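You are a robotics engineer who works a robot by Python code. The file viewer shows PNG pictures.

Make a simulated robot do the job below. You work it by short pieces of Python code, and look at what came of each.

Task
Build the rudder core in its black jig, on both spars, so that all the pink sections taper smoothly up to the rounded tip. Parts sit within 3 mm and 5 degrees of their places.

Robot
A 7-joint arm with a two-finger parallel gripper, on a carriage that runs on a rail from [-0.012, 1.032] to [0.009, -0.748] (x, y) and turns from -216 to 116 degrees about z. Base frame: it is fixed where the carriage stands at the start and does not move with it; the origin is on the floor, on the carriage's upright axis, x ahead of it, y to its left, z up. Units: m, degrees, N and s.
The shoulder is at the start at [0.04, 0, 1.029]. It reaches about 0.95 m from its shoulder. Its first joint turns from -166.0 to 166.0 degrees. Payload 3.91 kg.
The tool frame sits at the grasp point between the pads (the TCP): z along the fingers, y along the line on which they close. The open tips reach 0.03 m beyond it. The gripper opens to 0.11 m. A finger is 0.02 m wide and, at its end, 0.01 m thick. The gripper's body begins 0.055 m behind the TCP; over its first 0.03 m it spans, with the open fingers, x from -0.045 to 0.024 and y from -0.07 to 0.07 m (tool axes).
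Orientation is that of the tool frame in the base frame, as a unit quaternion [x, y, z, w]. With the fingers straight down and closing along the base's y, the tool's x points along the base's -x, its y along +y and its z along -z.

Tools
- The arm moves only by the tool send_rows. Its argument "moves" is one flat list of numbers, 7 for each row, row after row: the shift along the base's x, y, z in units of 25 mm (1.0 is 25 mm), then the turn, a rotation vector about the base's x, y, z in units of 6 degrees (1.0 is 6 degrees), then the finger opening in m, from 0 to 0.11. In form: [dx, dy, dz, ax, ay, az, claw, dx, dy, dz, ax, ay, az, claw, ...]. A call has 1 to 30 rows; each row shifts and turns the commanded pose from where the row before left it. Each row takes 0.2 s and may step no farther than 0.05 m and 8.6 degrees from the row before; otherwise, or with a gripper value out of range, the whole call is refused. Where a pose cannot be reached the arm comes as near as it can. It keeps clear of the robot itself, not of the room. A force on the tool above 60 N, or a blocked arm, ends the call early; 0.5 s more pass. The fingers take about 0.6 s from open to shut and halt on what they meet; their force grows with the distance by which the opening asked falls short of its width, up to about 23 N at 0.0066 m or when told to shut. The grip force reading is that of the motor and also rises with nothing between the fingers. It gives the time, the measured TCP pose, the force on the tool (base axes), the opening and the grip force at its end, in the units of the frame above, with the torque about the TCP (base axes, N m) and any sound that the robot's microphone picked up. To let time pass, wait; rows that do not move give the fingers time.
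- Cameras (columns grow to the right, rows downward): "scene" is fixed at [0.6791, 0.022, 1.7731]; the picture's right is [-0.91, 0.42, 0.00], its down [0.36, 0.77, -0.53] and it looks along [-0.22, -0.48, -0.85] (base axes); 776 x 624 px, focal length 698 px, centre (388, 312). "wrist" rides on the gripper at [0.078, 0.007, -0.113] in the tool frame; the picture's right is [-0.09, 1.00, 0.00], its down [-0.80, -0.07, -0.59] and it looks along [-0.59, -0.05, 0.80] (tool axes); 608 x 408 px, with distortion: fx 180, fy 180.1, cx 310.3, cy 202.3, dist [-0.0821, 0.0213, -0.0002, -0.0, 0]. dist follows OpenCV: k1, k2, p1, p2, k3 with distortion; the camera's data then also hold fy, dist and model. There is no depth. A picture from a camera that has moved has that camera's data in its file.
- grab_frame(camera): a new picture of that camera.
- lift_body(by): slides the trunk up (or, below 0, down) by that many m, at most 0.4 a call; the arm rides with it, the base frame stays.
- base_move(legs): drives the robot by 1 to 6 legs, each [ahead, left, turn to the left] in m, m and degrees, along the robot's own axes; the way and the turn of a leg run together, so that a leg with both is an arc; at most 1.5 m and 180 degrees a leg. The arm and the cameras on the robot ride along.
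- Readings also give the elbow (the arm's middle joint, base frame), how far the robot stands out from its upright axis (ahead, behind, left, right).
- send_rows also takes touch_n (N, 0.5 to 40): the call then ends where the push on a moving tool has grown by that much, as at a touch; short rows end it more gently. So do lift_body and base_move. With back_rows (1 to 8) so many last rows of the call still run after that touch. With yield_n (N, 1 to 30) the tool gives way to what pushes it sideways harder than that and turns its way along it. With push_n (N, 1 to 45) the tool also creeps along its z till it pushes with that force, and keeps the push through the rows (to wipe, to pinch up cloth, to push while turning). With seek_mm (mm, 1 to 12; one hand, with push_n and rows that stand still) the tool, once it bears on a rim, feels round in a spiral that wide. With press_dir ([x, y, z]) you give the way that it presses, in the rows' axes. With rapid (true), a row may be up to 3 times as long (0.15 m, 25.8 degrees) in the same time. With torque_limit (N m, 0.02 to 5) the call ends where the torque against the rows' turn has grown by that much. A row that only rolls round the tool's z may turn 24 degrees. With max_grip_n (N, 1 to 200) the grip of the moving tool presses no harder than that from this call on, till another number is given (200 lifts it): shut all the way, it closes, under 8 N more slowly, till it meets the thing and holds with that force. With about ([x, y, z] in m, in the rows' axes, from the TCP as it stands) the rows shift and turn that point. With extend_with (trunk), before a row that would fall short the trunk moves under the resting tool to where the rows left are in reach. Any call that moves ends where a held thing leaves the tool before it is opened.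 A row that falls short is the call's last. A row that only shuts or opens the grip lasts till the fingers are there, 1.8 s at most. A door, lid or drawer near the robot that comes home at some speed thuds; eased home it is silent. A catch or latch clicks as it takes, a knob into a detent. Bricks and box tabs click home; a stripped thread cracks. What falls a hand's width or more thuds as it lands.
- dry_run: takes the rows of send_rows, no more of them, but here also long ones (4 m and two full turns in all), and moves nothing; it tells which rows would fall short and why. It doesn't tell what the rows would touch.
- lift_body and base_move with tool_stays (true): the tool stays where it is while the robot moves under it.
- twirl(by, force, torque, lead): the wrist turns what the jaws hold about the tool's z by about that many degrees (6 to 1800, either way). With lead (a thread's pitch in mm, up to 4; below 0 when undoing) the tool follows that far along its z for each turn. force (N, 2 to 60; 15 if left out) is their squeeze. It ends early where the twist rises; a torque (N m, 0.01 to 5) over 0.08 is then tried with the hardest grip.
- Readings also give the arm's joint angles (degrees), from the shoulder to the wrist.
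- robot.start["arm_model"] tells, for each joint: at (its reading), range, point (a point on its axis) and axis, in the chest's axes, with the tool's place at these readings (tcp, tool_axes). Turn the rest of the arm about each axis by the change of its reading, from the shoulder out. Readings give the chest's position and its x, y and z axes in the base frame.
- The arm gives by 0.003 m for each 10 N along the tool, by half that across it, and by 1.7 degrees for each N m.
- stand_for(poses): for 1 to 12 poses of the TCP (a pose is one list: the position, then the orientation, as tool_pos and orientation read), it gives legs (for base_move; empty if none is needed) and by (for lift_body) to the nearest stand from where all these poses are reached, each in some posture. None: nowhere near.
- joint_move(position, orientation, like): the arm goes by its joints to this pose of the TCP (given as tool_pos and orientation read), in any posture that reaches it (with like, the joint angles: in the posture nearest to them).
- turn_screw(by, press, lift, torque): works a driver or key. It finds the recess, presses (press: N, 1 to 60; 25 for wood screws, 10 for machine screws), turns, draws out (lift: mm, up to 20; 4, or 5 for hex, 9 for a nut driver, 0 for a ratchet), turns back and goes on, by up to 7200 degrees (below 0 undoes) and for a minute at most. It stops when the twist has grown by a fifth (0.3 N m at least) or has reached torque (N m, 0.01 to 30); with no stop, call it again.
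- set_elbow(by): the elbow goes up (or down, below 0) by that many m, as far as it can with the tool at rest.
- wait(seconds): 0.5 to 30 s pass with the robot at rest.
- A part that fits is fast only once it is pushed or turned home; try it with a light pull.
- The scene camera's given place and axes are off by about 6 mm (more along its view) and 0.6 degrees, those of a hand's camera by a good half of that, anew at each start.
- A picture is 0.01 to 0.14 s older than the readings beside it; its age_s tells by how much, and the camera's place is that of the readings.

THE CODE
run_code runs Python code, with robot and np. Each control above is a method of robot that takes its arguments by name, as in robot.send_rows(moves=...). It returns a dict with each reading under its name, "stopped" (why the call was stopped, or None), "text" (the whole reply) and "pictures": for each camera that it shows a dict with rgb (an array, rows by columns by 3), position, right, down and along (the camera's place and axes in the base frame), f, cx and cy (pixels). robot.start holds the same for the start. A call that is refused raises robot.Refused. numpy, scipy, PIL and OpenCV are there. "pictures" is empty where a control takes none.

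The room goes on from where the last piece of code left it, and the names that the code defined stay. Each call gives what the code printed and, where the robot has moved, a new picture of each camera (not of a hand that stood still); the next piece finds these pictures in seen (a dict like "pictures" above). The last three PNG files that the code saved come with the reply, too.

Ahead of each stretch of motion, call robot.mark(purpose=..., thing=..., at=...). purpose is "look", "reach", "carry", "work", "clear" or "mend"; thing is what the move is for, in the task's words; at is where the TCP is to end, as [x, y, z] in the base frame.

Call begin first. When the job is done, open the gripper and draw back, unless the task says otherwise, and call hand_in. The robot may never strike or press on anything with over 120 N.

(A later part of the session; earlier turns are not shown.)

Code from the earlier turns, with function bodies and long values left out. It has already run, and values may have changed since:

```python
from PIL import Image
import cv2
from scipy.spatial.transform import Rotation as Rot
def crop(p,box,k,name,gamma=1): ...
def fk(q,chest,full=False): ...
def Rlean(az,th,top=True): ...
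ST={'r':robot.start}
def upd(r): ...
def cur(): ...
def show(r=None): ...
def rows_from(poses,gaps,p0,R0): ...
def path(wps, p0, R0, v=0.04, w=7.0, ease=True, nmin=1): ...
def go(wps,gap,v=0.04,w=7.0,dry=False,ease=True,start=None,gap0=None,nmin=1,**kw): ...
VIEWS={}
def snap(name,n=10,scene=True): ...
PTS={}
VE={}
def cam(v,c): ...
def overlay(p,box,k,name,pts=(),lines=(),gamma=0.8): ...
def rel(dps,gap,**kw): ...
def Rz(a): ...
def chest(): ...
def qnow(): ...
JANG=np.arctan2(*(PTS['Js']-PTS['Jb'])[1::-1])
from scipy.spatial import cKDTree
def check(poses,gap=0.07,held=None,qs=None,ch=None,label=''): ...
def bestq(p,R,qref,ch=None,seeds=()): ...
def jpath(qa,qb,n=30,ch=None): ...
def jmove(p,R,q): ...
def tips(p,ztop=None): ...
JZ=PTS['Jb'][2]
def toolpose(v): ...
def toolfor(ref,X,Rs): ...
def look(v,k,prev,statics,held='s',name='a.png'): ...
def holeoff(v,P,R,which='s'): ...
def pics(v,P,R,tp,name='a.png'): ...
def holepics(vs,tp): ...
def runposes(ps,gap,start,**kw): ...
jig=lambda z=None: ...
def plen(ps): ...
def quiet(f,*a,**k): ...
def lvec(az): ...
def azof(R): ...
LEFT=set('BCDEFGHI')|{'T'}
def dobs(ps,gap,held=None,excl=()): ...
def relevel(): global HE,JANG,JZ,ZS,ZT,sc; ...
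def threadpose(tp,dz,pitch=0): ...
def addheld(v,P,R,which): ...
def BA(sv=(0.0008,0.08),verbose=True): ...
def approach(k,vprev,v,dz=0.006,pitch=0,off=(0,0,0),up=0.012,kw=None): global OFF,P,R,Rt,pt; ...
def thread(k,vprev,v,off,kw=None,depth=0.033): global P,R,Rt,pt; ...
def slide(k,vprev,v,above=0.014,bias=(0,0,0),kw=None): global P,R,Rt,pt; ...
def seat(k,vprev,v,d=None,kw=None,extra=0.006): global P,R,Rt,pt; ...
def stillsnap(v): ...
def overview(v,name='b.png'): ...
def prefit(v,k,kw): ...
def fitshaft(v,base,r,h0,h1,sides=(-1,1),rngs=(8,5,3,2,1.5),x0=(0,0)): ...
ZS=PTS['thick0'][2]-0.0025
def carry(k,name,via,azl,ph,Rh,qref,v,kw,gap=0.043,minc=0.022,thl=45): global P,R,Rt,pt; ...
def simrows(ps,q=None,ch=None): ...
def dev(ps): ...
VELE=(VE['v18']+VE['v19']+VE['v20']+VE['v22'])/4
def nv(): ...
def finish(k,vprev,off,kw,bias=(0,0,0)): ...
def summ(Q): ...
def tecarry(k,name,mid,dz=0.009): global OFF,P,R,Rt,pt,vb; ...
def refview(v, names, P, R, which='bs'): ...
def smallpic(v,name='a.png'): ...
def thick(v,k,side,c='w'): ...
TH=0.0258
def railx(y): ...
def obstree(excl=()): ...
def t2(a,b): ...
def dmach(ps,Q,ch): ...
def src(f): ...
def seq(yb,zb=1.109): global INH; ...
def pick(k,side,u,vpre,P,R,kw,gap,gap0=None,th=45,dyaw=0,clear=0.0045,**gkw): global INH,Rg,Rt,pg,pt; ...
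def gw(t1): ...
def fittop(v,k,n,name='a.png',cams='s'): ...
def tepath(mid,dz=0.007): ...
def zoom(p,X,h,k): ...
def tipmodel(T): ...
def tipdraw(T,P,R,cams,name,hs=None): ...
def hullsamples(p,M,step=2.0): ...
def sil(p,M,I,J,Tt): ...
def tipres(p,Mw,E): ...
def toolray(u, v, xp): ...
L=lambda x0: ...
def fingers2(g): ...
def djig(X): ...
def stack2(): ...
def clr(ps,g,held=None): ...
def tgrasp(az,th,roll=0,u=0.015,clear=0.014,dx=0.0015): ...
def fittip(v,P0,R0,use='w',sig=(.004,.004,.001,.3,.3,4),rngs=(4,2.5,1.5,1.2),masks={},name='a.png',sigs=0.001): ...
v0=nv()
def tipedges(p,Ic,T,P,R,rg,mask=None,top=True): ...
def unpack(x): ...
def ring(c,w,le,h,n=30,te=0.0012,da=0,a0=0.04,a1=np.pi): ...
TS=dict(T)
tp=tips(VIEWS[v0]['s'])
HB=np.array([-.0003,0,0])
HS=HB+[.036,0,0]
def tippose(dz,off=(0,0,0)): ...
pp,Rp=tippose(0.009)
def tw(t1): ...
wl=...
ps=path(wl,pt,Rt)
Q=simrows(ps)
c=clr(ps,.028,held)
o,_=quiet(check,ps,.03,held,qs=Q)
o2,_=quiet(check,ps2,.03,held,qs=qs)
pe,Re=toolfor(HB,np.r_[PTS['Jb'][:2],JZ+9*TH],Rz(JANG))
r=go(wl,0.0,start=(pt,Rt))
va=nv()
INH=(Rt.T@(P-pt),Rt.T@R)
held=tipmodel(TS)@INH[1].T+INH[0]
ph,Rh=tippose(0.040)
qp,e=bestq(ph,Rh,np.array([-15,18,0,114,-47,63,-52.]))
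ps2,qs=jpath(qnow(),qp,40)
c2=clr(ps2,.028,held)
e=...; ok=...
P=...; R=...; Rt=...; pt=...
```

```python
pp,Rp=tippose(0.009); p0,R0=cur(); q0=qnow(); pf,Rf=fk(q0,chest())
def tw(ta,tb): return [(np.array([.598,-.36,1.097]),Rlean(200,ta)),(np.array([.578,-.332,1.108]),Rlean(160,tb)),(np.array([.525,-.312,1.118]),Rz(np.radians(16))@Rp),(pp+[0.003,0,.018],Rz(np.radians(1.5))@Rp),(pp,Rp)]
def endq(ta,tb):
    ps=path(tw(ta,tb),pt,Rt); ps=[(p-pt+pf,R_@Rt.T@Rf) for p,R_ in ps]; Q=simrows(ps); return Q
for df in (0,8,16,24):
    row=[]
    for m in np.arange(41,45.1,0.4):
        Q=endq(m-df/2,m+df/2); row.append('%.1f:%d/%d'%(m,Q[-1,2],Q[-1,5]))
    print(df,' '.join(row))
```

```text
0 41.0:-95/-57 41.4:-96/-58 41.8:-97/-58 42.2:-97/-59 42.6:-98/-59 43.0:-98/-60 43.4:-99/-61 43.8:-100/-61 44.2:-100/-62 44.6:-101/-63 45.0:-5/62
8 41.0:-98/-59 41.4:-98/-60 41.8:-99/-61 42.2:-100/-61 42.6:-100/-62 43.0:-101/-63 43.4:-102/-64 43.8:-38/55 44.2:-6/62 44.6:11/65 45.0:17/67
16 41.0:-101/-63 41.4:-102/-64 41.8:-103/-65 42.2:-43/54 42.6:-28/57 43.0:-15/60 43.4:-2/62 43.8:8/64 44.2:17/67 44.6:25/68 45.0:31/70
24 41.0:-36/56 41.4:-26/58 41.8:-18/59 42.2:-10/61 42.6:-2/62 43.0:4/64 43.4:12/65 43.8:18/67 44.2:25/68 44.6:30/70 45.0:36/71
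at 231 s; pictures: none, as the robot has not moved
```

```python
W=tw(33.1,53.1); ps=path(W,pt,Rt); Q=endq(33.1,53.1); c=clr(ps,.028,held); print(len(ps),summ(Q),(c[:-2].min(0)*1000).round(0),(c[-5:,5]*1000).round(0))
mv=rows_from(ps,[0.]*len(ps),pt,Rt); t=robot.dry_run(moves=mv)['text']; print(t)
assert 'every row' in t and c[:-2,[0,4,5]].min()>0.025 and abs(Q[-1,2])<15
r=upd(robot.send_rows(moves=mv)); show(r); assert not r['stopped']
vb=nv(); snap(vb); VE[vb]=VELE.copy(); refview(vb,['Kb','Ks'],None,None,which=''); pt,Rt=toolpose(vb)
P,R,so=fittip(vb,pt+Rt@INH[0],Rt@INH[1],use='ws',sig=(.002,.002,.0003,1,1,2),rngs=(3,2,1.5,1.2),masks={'w':lambda X,uv:uv[:,1]<224},sigs=0.002)
print(((P+R@HB-tp[0])*1000).round(1),((P+R@HS-tp[1])*1000).round(1))
```

```text
22 end [-16.  18.  -0. 114. -46.  63. -52.] maxstep 17 J3 -12..0 J5 -134..-45 J6 -55..64 J7 -109..-49 [ 61.  78. 303. 267.  42.  30. 252.] [37. 33. 30. 25. 10.]
every row is in reach
stop: None | t 235.9 pos [0.4911, -0.3136, 1.0922] q [0.691, -0.636, 0.267, 0.216] F [0.2, 0.2, -1.3] T [0.07, -0.02, -0.02] gap 0.0271 grip 14.8 
   J [-19.2, 17.9, -4.5, 114.2, -44.7, 62.2, -53.1] elbow [0.1895, -0.2551, 1.4603]
    {"joints allow a turn about the tool's z of": [320.0, -120.0]}
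view corr [-0.4  0.5 -0.4] [0.03 0.03 0.01] landmarks 2 res 0.5
 tip corr mm [ 0.12 -0.19 -0.04] deg [-0.03  0.21  0.21] scene off [ 1.5  0.3 -0.2] rms 0.17
[-3.6 -1.3  7.6] [-3.5 -0.8  7.4]
at 236 s; pictures: scene, wrist, a.png
```

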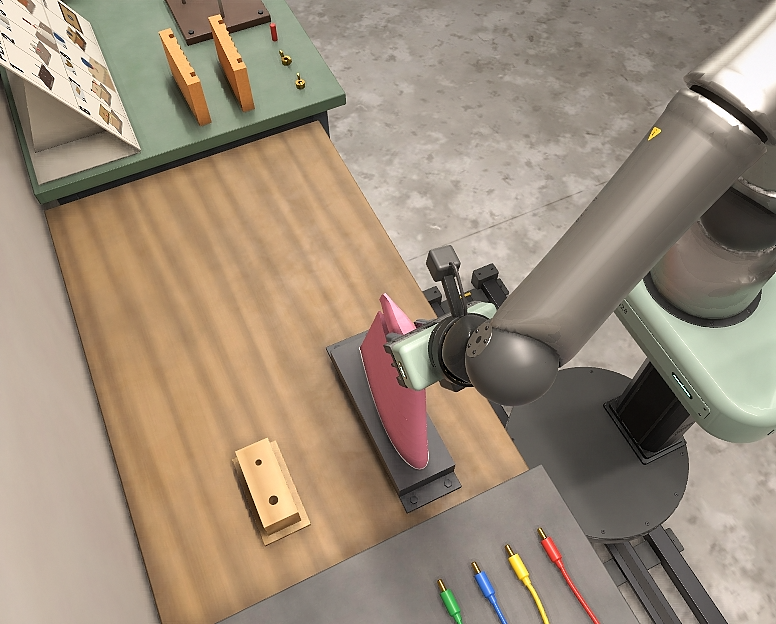

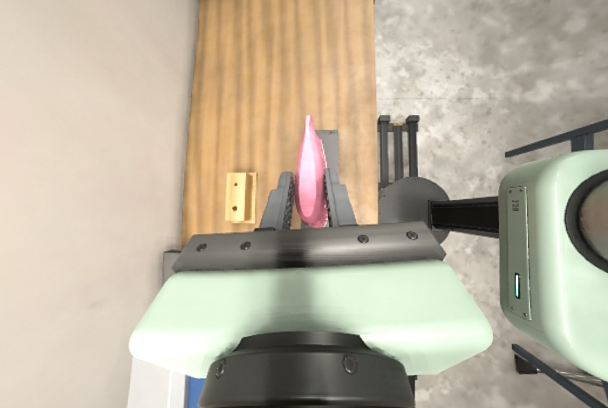

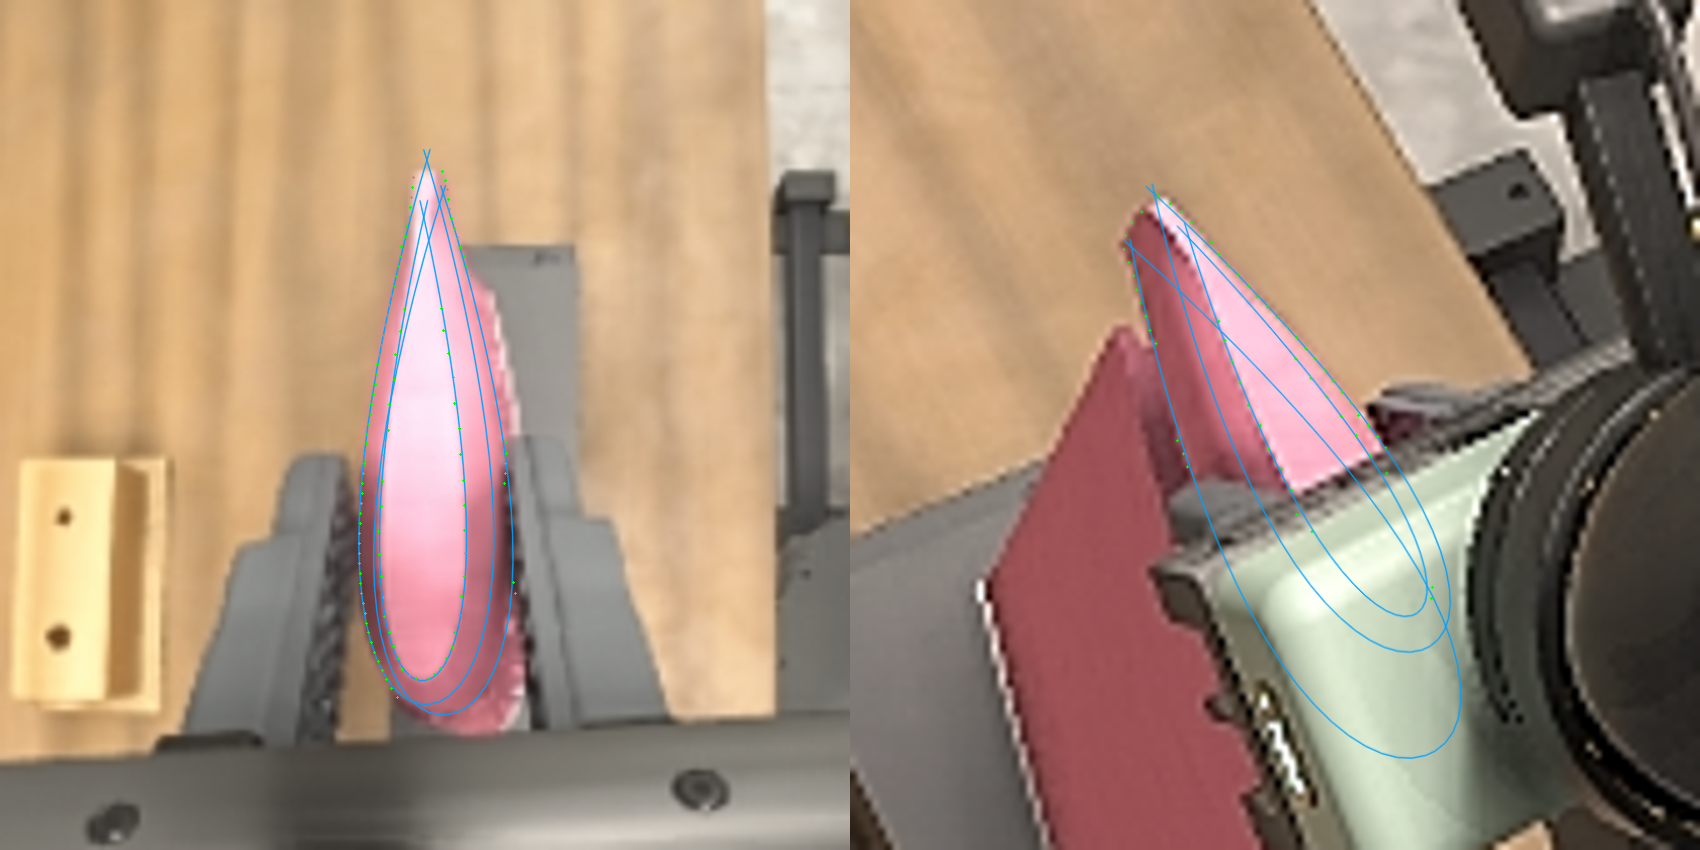

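```python
def tipreport(P,R,ref,so=np.zeros(3)):
    print('big',((P+R@HB-ref[0])*1000).round(1),'small',((P+R@HS-ref[1])*1000).round(1),'scene off',(so*1000).round(1),'yaw %.1f pitch %.1f roll %.1f'%(np.degrees(np.arctan2(R[1,0],R[0,0])-JANG),np.degrees(-np.arcsin(R[2,0])),np.degrees(np.arcsin(R[2,1]))))
INH=(Rt.T@(P-pt),Rt.T@R); tipreport(P,R,tp,so)
pp,Rp=tippose(0.0028,off=so*[.65,.65,0]); rv=np.degrees(Rot.from_matrix(Rp@Rt.T).as_rotvec()); d=pp-pt; print(d*1000,rv)
r=rel([tuple(d*[1,1,.45])+tuple(rv),(0,0,d[2]*.55)],0.0,touch_n=3)
vc=nv(); snap(vc); VE[vc]=VE[vb].copy(); refview(vc,['Kb','Ks'],None,None,which=''); pt,Rt=toolpose(vc)
P,R,so=fittip(vc,pt+Rt@INH[0],Rt@INH[1],use='ws',sig=(.001,.001,.0003,1,1,1),rngs=(3,2,1.5,1.2),masks={'w':lambda X,uv:uv[:,1]<224,'s':lambda X,uv:X[:,0]>0.025},sigs=0.002)
INH=(Rt.T@(P-pt),Rt.T@R); tipreport(P,R,tp,so)
```

```text
big [-3.6 -1.3  7.6] small [-3.5 -0.8  7.4] scene off [ 1.5  0.3 -0.2] yaw 1.2 pitch 0.3 roll -0.4
[ 2.3263  1.0559 -4.826 ] [-0.2554 -0.419  -0.2079]
stop: None | t 236.6 pos [0.4943, -0.3126, 1.0885] q [0.687, -0.639, 0.27, 0.217] F [-0.9, 0.6, 0.0] T [-0.01, 0.0, -0.02] gap 0.0271 grip 14.3 
   J [-19.4, 18.6, -4.6, 113.9, -45.0, 62.2, -51.9] elbow [0.1928, -0.2486, 1.4571]
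    {"joints allow a turn about the tool's z of": [320.0, -120.0]}
view corr [-0.9  0.1 -0.5] [0.01 0.05 0.  ] landmarks 2 res 0.4
 tip corr mm [-0.12  0.09 -0.01] deg [ 0.11  0.11 -0.03] scene off [ 0.6  0.  -0.1] rms 0.17
big [-0.5 -0.5  3.5] small [-0.7 -0.   3.5] scene off [ 0.6  0.  -0.1] yaw 0.7 pitch 0.1 roll 0.1
at 237 s; pictures: scene, wrist, a.png
```

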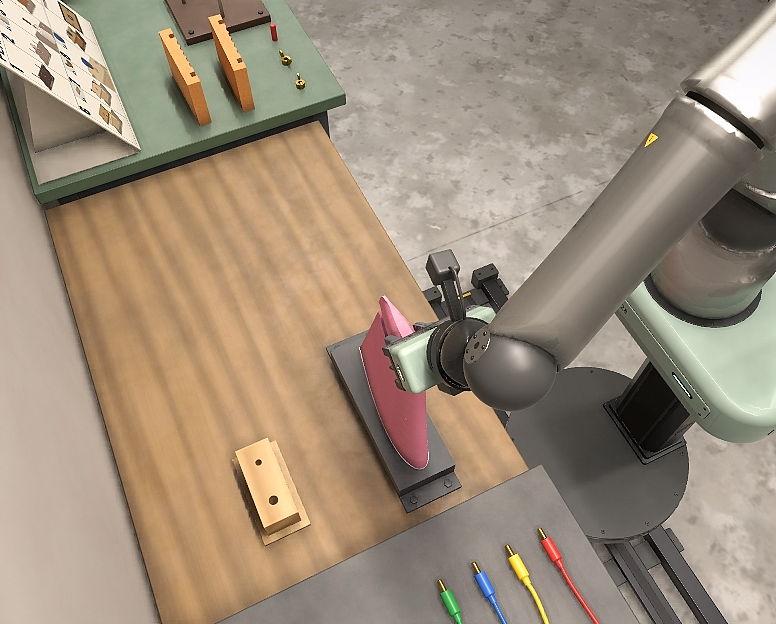

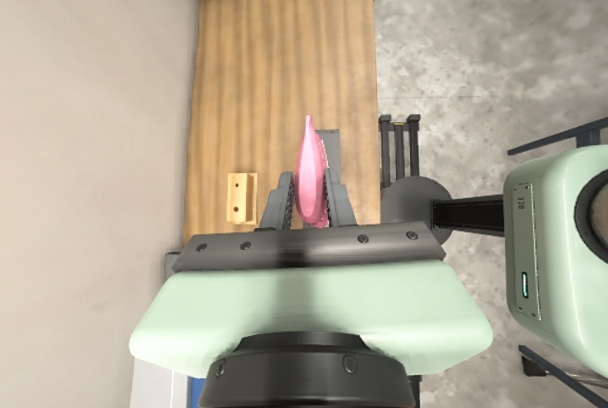

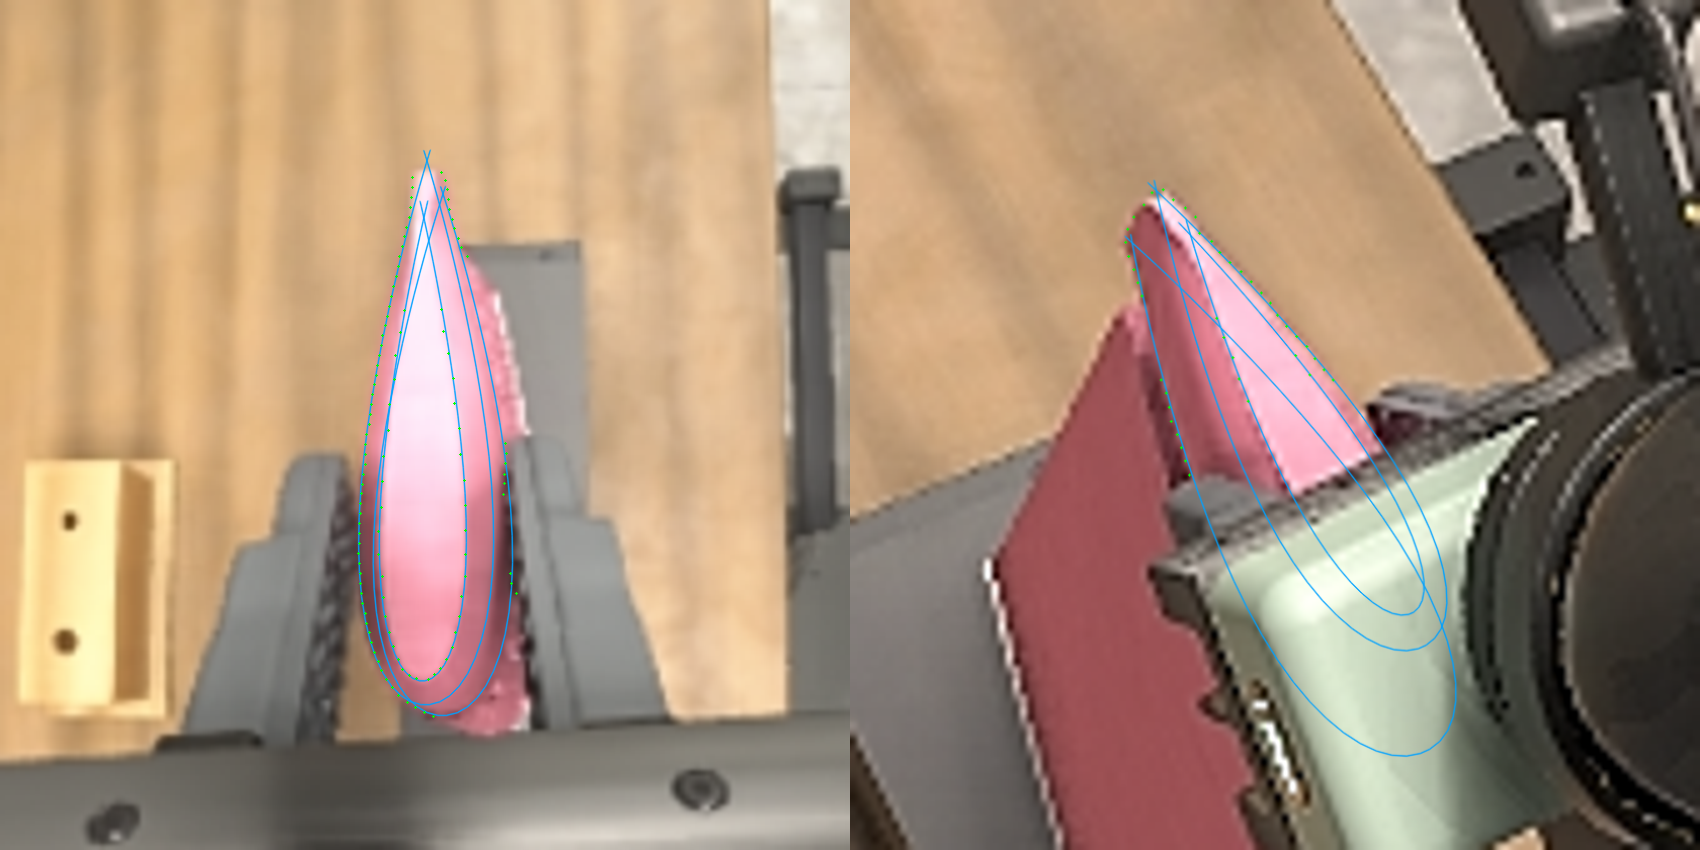

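```python
I0=INH
r=rel([(0.0001,0.0003,-.002)]+[(0,0,-.002)]*4,0.0,touch_n=3)
vd=nv(); snap(vd); VE[vd]=VE[vc].copy(); refview(vd,['Kb','Ks'],None,None,which=''); pt,Rt=toolpose(vd)
P,R,so=fittip(vd,pt+Rt@INH[0],Rt@INH[1],use='ws',sig=(.001,.001,.001,2,4,2),rngs=(4,3,2,1.5,1.2),masks={'w':lambda X,uv:uv[:,1]<224,'s':lambda X,uv:X[:,0]>0.025},sigs=0.002)
tipreport(P,R,jig(JZ+9*TH),so)
def wdiff(va_,vb_):
    a=VIEWS[va_]['w']['rgb'][105:232,285:335]; b=VIEWS[vb_]['w']['rgb'][105:232,285:335]
    return np.hstack([a,b,np.clip(128+2*(b-a),0,255)]).astype(np.uint8)
Image.fromarray(wdiff(vc,vd)).resize((900,762),Image.BICUBIC).save('b.png')
```

```text
stop: None | t 238.0 pos [0.4943, -0.3123, 1.0772] q [0.687, -0.639, 0.27, 0.217] F [0.5, -0.4, -0.6] T [0.0, -0.03, -0.04] gap 0.0271 grip 15.0 
   J [-19.5, 19.7, -4.6, 114.3, -45.4, 61.2, -50.8] elbow [0.1992, -0.2514, 1.4575]
    {"joints allow a turn about the tool's z of": [320.0, -120.0]}
view corr [-1.   0.5 -0.8] [0.03 0.06 0.01] landmarks 2 res 0.7
 tip corr mm [-0.14 -0.08 -0.06] deg [-0.11  0.28  0.05] scene off [ 1.2  0.1 -0.1] rms 0.18
big [-0.3  0.3  9.6] small [0.2 0.3 9.4] scene off [ 1.2  0.1 -0.1] yaw 0.7 pitch 0.3 roll -0.1
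at 238 s; pictures: scene, wrist, a.png, b.png
```

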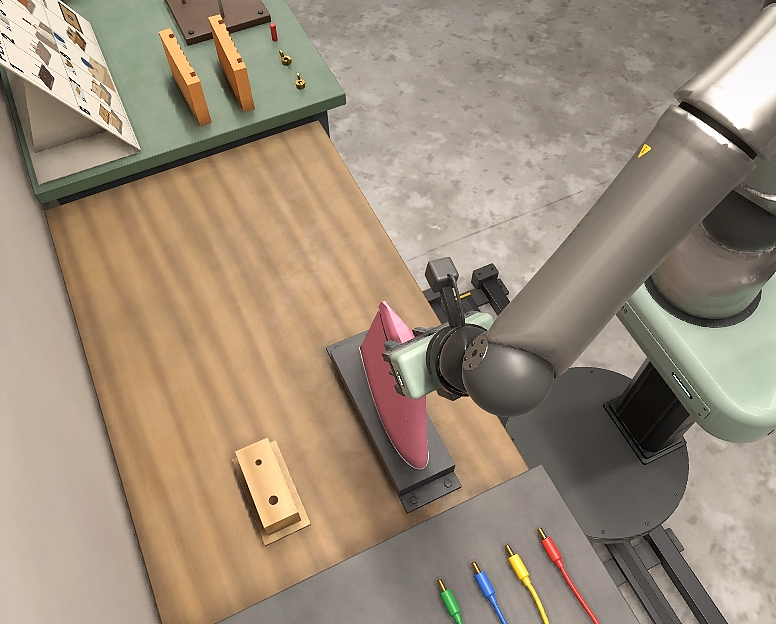

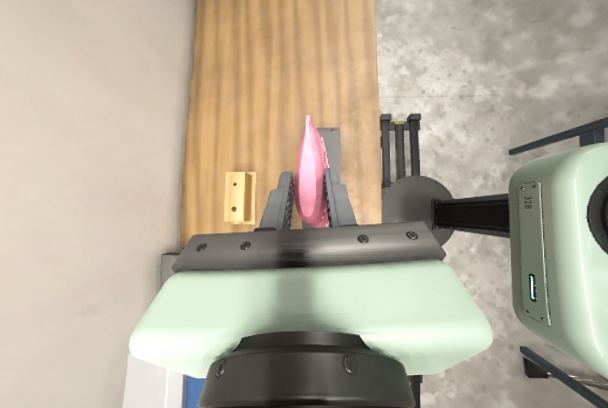

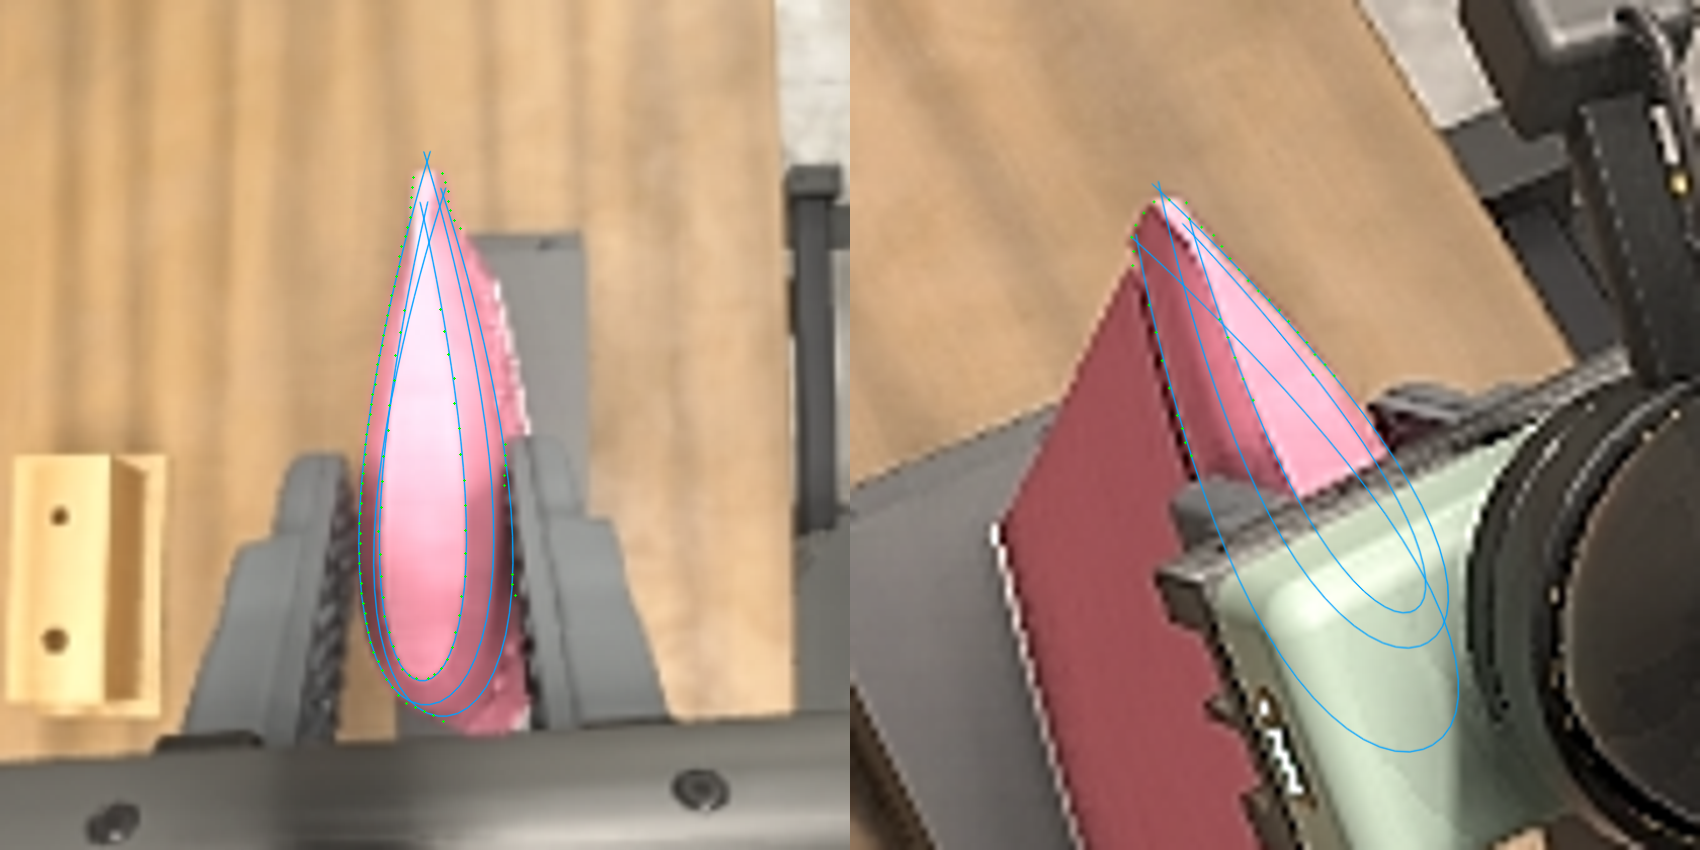

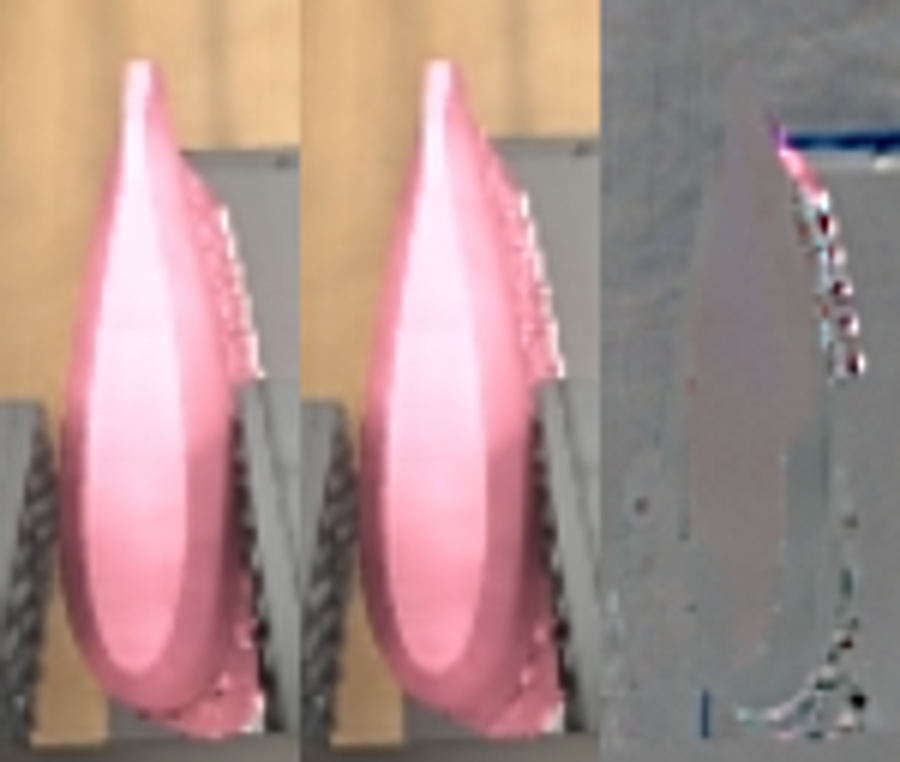

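```python
r=rel([(-0.0003,0,-.003),(-0.0003,0,-.003)]+[(0,0,-.002)]*5,0.0,touch_n=6)
ve=nv(); snap(ve); VE[ve]=VE[vd].copy(); refview(ve,['Kb','Ks'],None,None,which=''); pt,Rt=toolpose(ve)
P,R,so=fittip(ve,pt+Rt@INH[0],Rt@INH[1],use='ws',sig=(.001,.001,.001,2,4,2),rngs=(4,3,2,1.5,1.2),masks={'w':lambda X,uv:uv[:,1]<224,'s':lambda X,uv:X[:,0]>0.025},sigs=0.002)
tipreport(P,R,jig(JZ+9*TH),so)
Image.fromarray(wdiff(vd,ve)).resize((900,762),Image.BICUBIC).save('b.png')
```

```text
stop: stopped in row 6: the force on the tool changed by as much as was asked; the commanded pose now lies on the row's line, as far along as the tool got | t 239.7 pos [0.4948, -0.3129, 1.0695] q [0.686, -0.64, 0.27, 0.217] F [-0.8, 0.3, 1.0] T [0.03, -0.03, 0.04] gap 0.0271 grip 15.4 
   J [-19.5, 20.2, -4.6, 114.9, -45.8, 60.3, -49.8] elbow [0.2038, -0.2467, 1.4545]
    {"joints allow a turn about the tool's z of": [320.0, -130.0], 'stopped in row 6': "the force on the tool changed by as much as was asked; the commanded pose now lies on the row's line, as far along as the tool got"}
view corr [-0.5  0.7 -0.4] [0.03 0.03 0.01] landmarks 2 res 0.2
 tip corr mm [-0.05 -0.27 -0.08] deg [-0.45  0.02  0.05] scene off [ 0.7 -0.  -0.1] rms 0.17
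big [-1.1  0.1  1.4] small [-0.8  0.   1.3] scene off [ 0.7 -0.  -0.1] yaw 0.6 pitch 0.2 roll -0.3
at 240 s; pictures: scene, wrist, a.png, b.png
```

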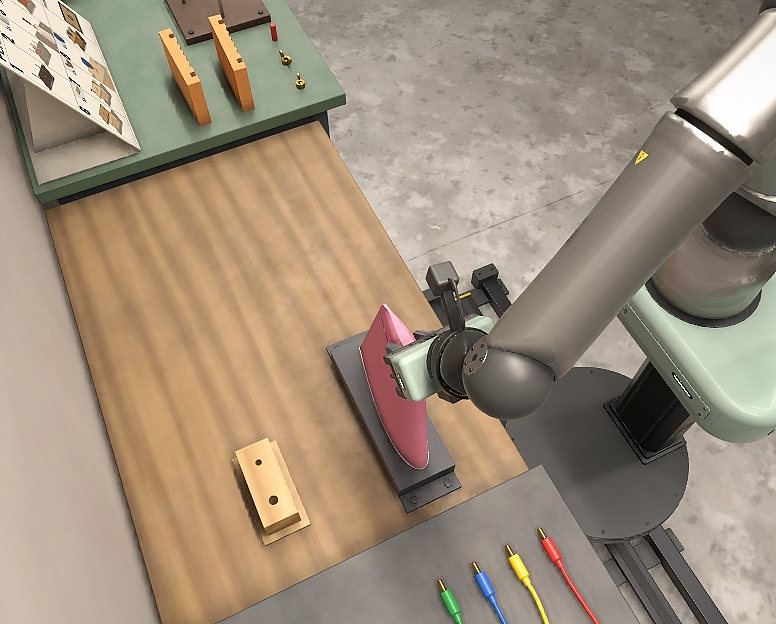

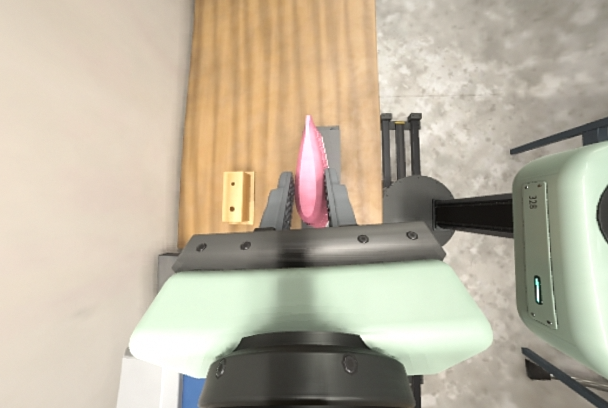

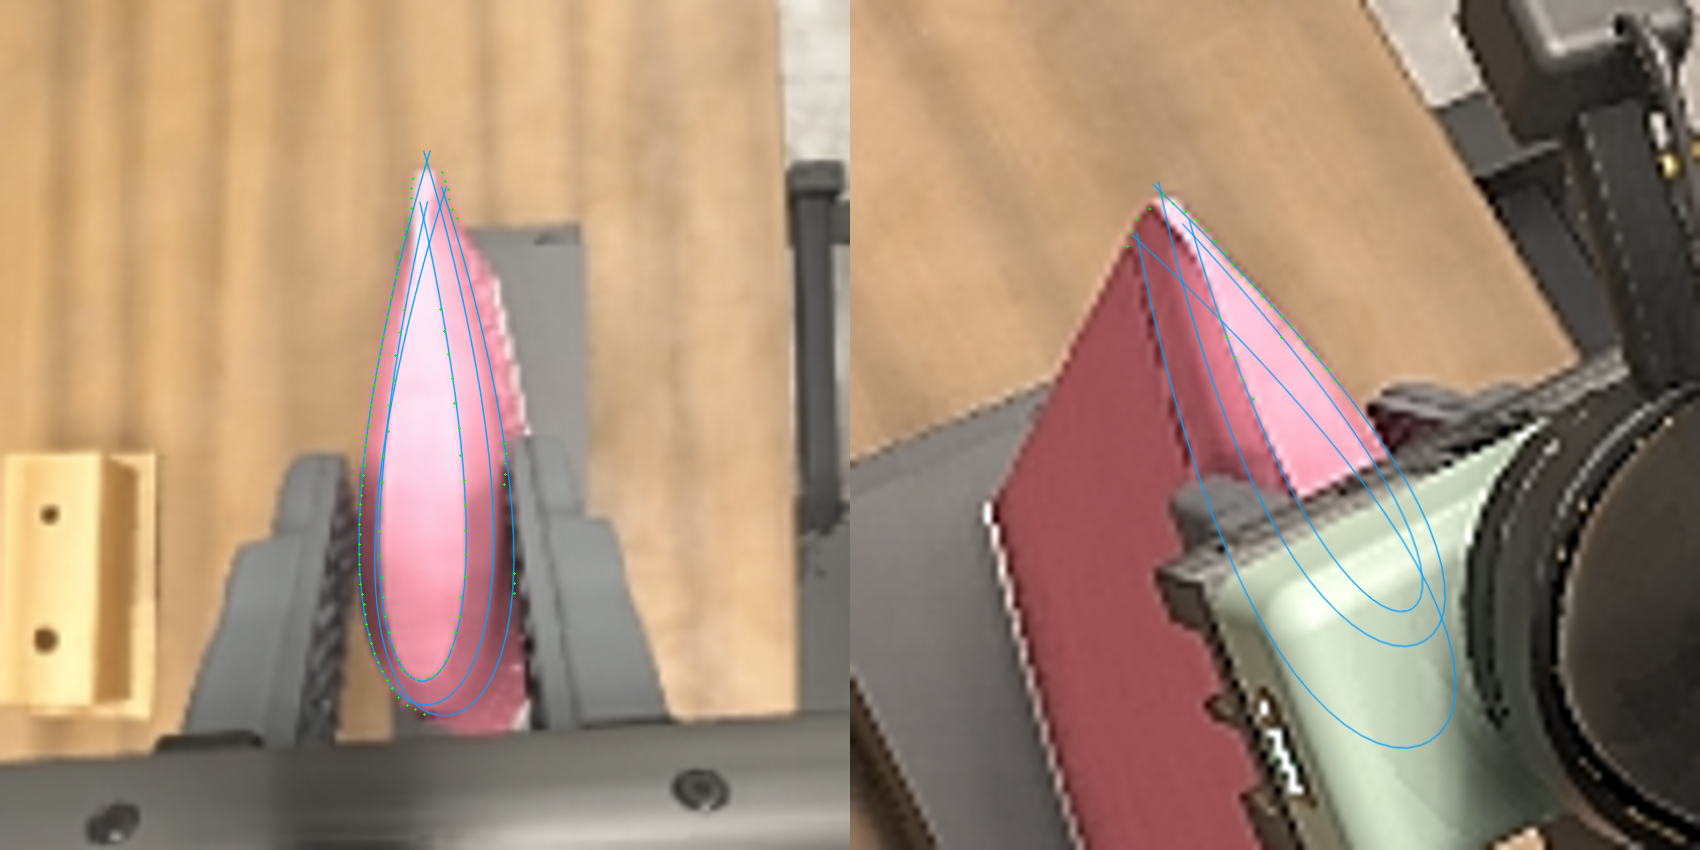

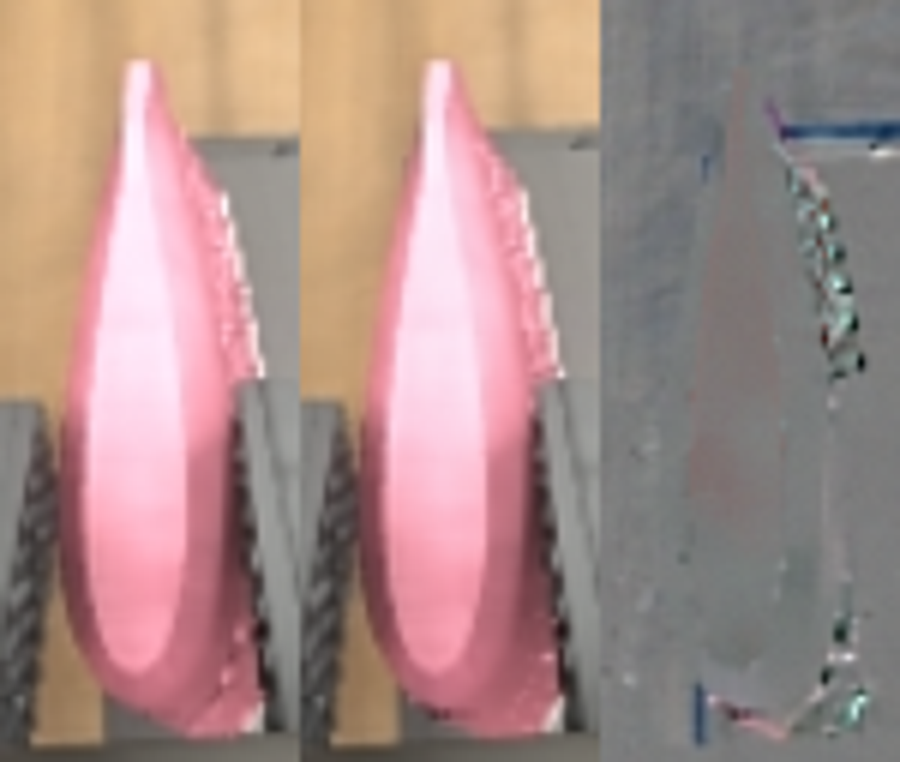

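```python
gap=0.048; pend=np.array([.41,-.215,1.15])
wps=[(pt+0.02*lvec(92)+[0,0,.05],Rt),(pend,Rt)]; ps=path(wps,pt,Rt); Q=simrows(ps)
tt=cKDTree(np.vstack([ring(.111-.4*h,.0295-.18*h,.0277-.13*h,h,n=60) for h in np.arange(0,.035,.002)])@R.T+P)
print(summ(Q),[round(tt.query(fingers2(gap)@R_.T+p)[0].min()*1000) for p,R_ in [(pt,Rt)]+ps])
t=robot.dry_run(moves=rows_from(ps,[gap]*len(ps),pt,Rt))['text']; assert 'every row' in t
robot.mark(purpose='clear',thing='rounded tip',at=pend.tolist())
rel([(0,0,0)],gap); assert ST['r']['finger_gap']>0.044
r=go(wps,gap,start=(pt,Rt))
vf=nv(); stillsnap(vf); refview(vf,['Kb','Ks'],None,None,which='')
P,R,so=fittip(vf,P,R,use='ws',sig=(.003,.003,.003,2,2,3),rngs=(3,2,1.5,1.2),sigs=0.0007)
tipreport(P,R,jig(JZ+9*TH),so)
crop(cam(vf,'s'),(320,285,470,520),5,'b.png')
```

```text
end [-30.   9.   3. 116. -38.  77. -46.] maxstep 5 J3 -3..2 J5 -44..-37 J6 63..77 J7 -53..-45 [10, 13, 40, 60, 87, 102]
stop: None | t 240.2 pos [0.4947, -0.313, 1.0695] q [0.686, -0.64, 0.27, 0.217] F [0.0, -0.2, -0.2] T [-0.03, 0.04, 0.0] gap 0.0479 grip 0.0 
   J [-19.5, 20.2, -4.6, 114.9, -45.8, 60.3, -49.8] elbow [0.2038, -0.2467, 1.4545]
    {'mean force': [0.45, 0.3, 0.37], "joints allow a turn about the tool's z of": [320.0, -130.0]}
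stop: None | t 241.7 pos [0.4106, -0.2132, 1.1491] q [0.687, -0.639, 0.271, 0.216] F [0.2, 0.1, -0.2] T [-0.01, 0.0, 0.0] gap 0.0479 grip 0.1 
   J [-29.4, 8.4, 3.1, 116.7, -37.9, 77.4, -45.4] elbow [0.1239, -0.2543, 1.4821]
    {"joints allow a turn about the tool's z of": [220.0, -130.0]}
view corr [-0.4 -0.2 -0.2] [-0.    0.03 -0.02] landmarks 2 res 0.7
 tip corr mm [-1.34  0.82  0.04] deg [ 0.22 -0.35  0.2 ] scene off [ 0.2 -1.1 -0. ] rms 0.19
big [-0.4  1.5  1.4] small [0.2 1.4 1.5] scene off [ 0.2 -1.1 -0. ] yaw 0.8 pitch -0.2 roll -0.1
at 242 s; pictures: scene, wrist, a.png, b.png
```

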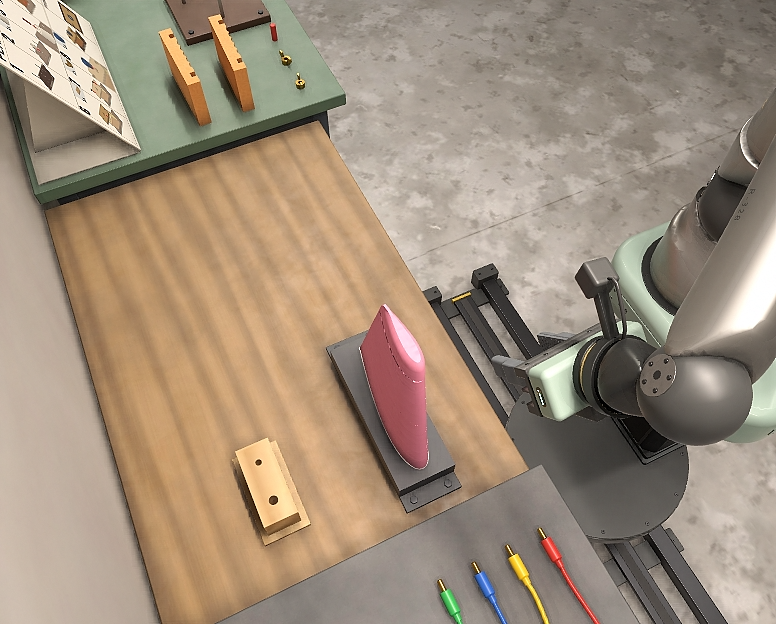

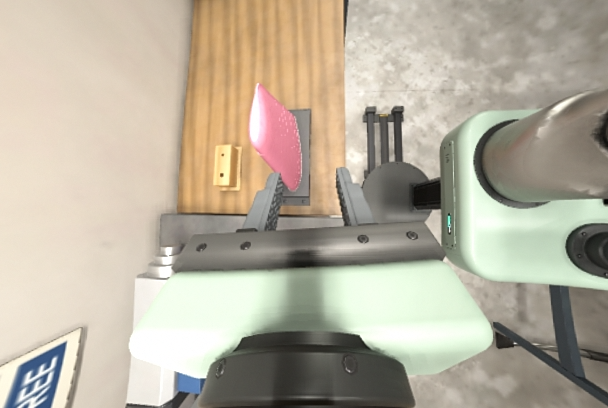

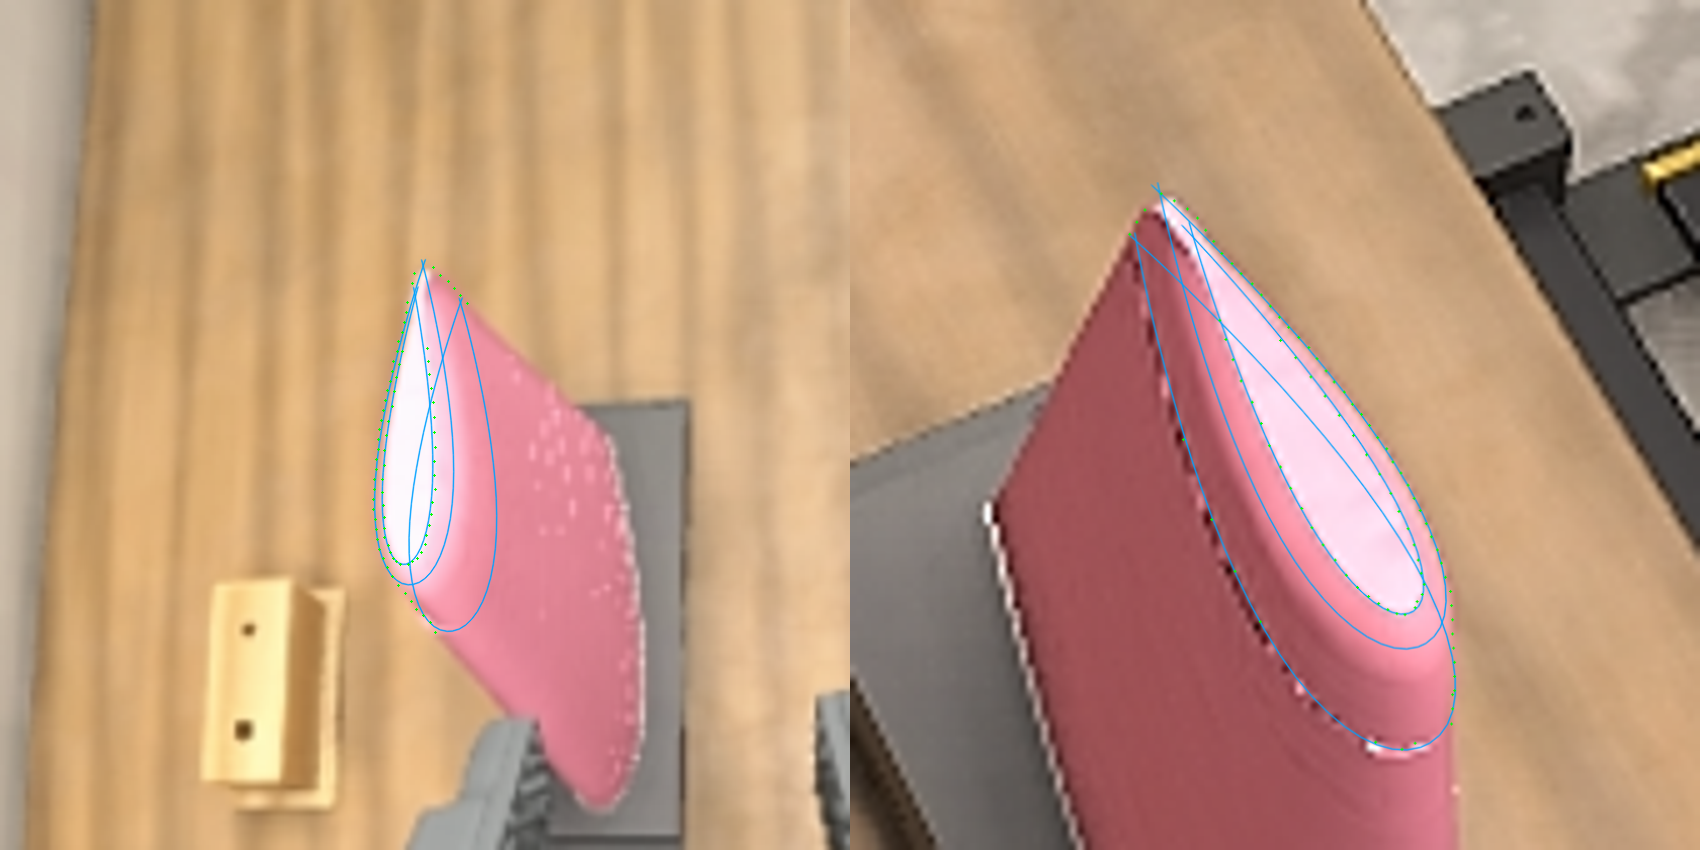

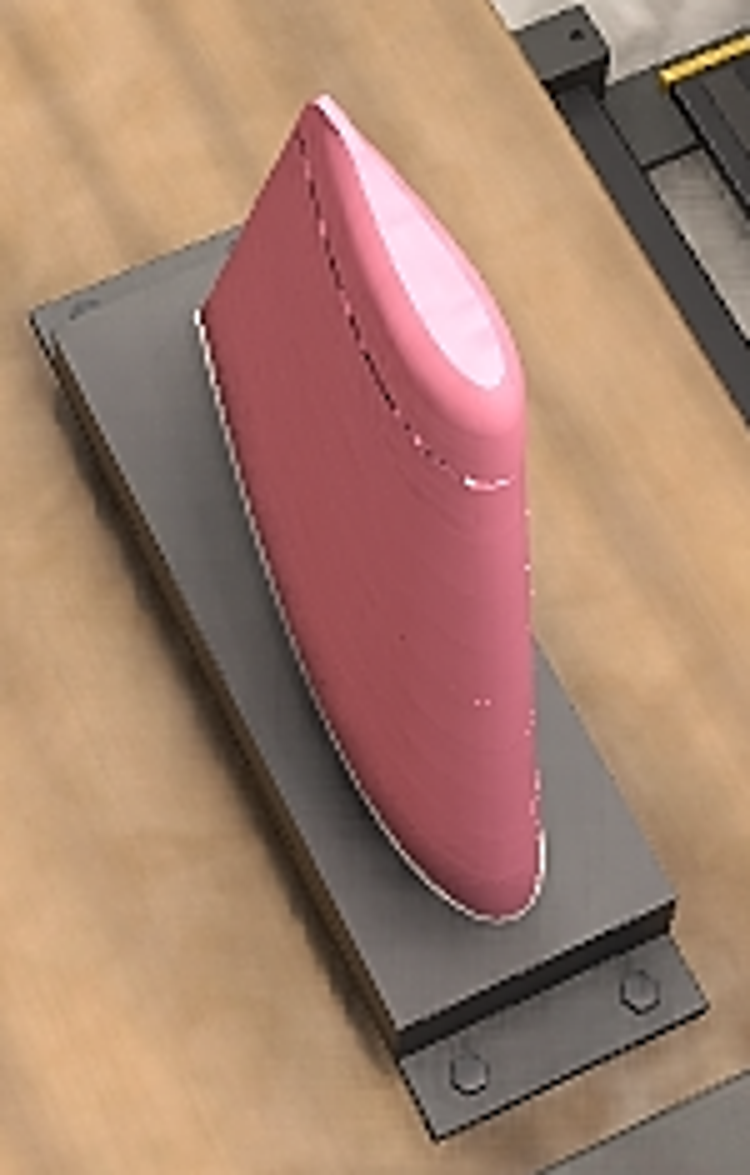

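```python
fittop(v0,'I',9,name=None)
P2,R2,_=fittip(vf,np.r_[PTS['Jb'][:2],JZ+9*TH],Rz(JANG),use='s',sig=(.003,.003,.00002,.05,.05,3),rngs=(3,2,1.5,1.2),name=None); tipreport(P2,R2,jig(JZ+9*TH))
a=robot.start['pictures']['scene']['rgb'].astype(np.uint8); b=np.clip(VIEWS[vf]['s']['rgb'],0,255).astype(np.uint8)
Image.fromarray(np.hstack([a,b])).save('a.png')
L=[ring(.219-.012*n,.0475-.002*n,(.219-.012*n)/4,n*TH)@Rz(JANG).T+PTS['Jb'] for n in range(10)]
im1=overlay(cam(vf,'s'),(340,295,450,480),5,None,lines=[l[30:] for l in L],gamma=1)
im2=overlay(cam(vf,'w'),(225,70,335,210),6,None,gamma=1.3)
Image.fromarray(np.hstack([im1,cv2.resize(im2,(727,925))])).save('b.png')
```

```text
fit rms px 0.22 n 80
I offset mm [1.3 0.8] yaw 0.78 grow -0.06
 tip corr mm [ 0.55 -0.5   0.  ] deg [-0.    0.    0.76] scene off [0. 0. 0.] rms 0.17
big [-0.5 -0.3  0. ] small [-0.  -0.3 -0. ] scene off [0. 0. 0.] yaw 0.8 pitch 0.0 roll -0.0
at 242 s; pictures: a.png, b.png
```

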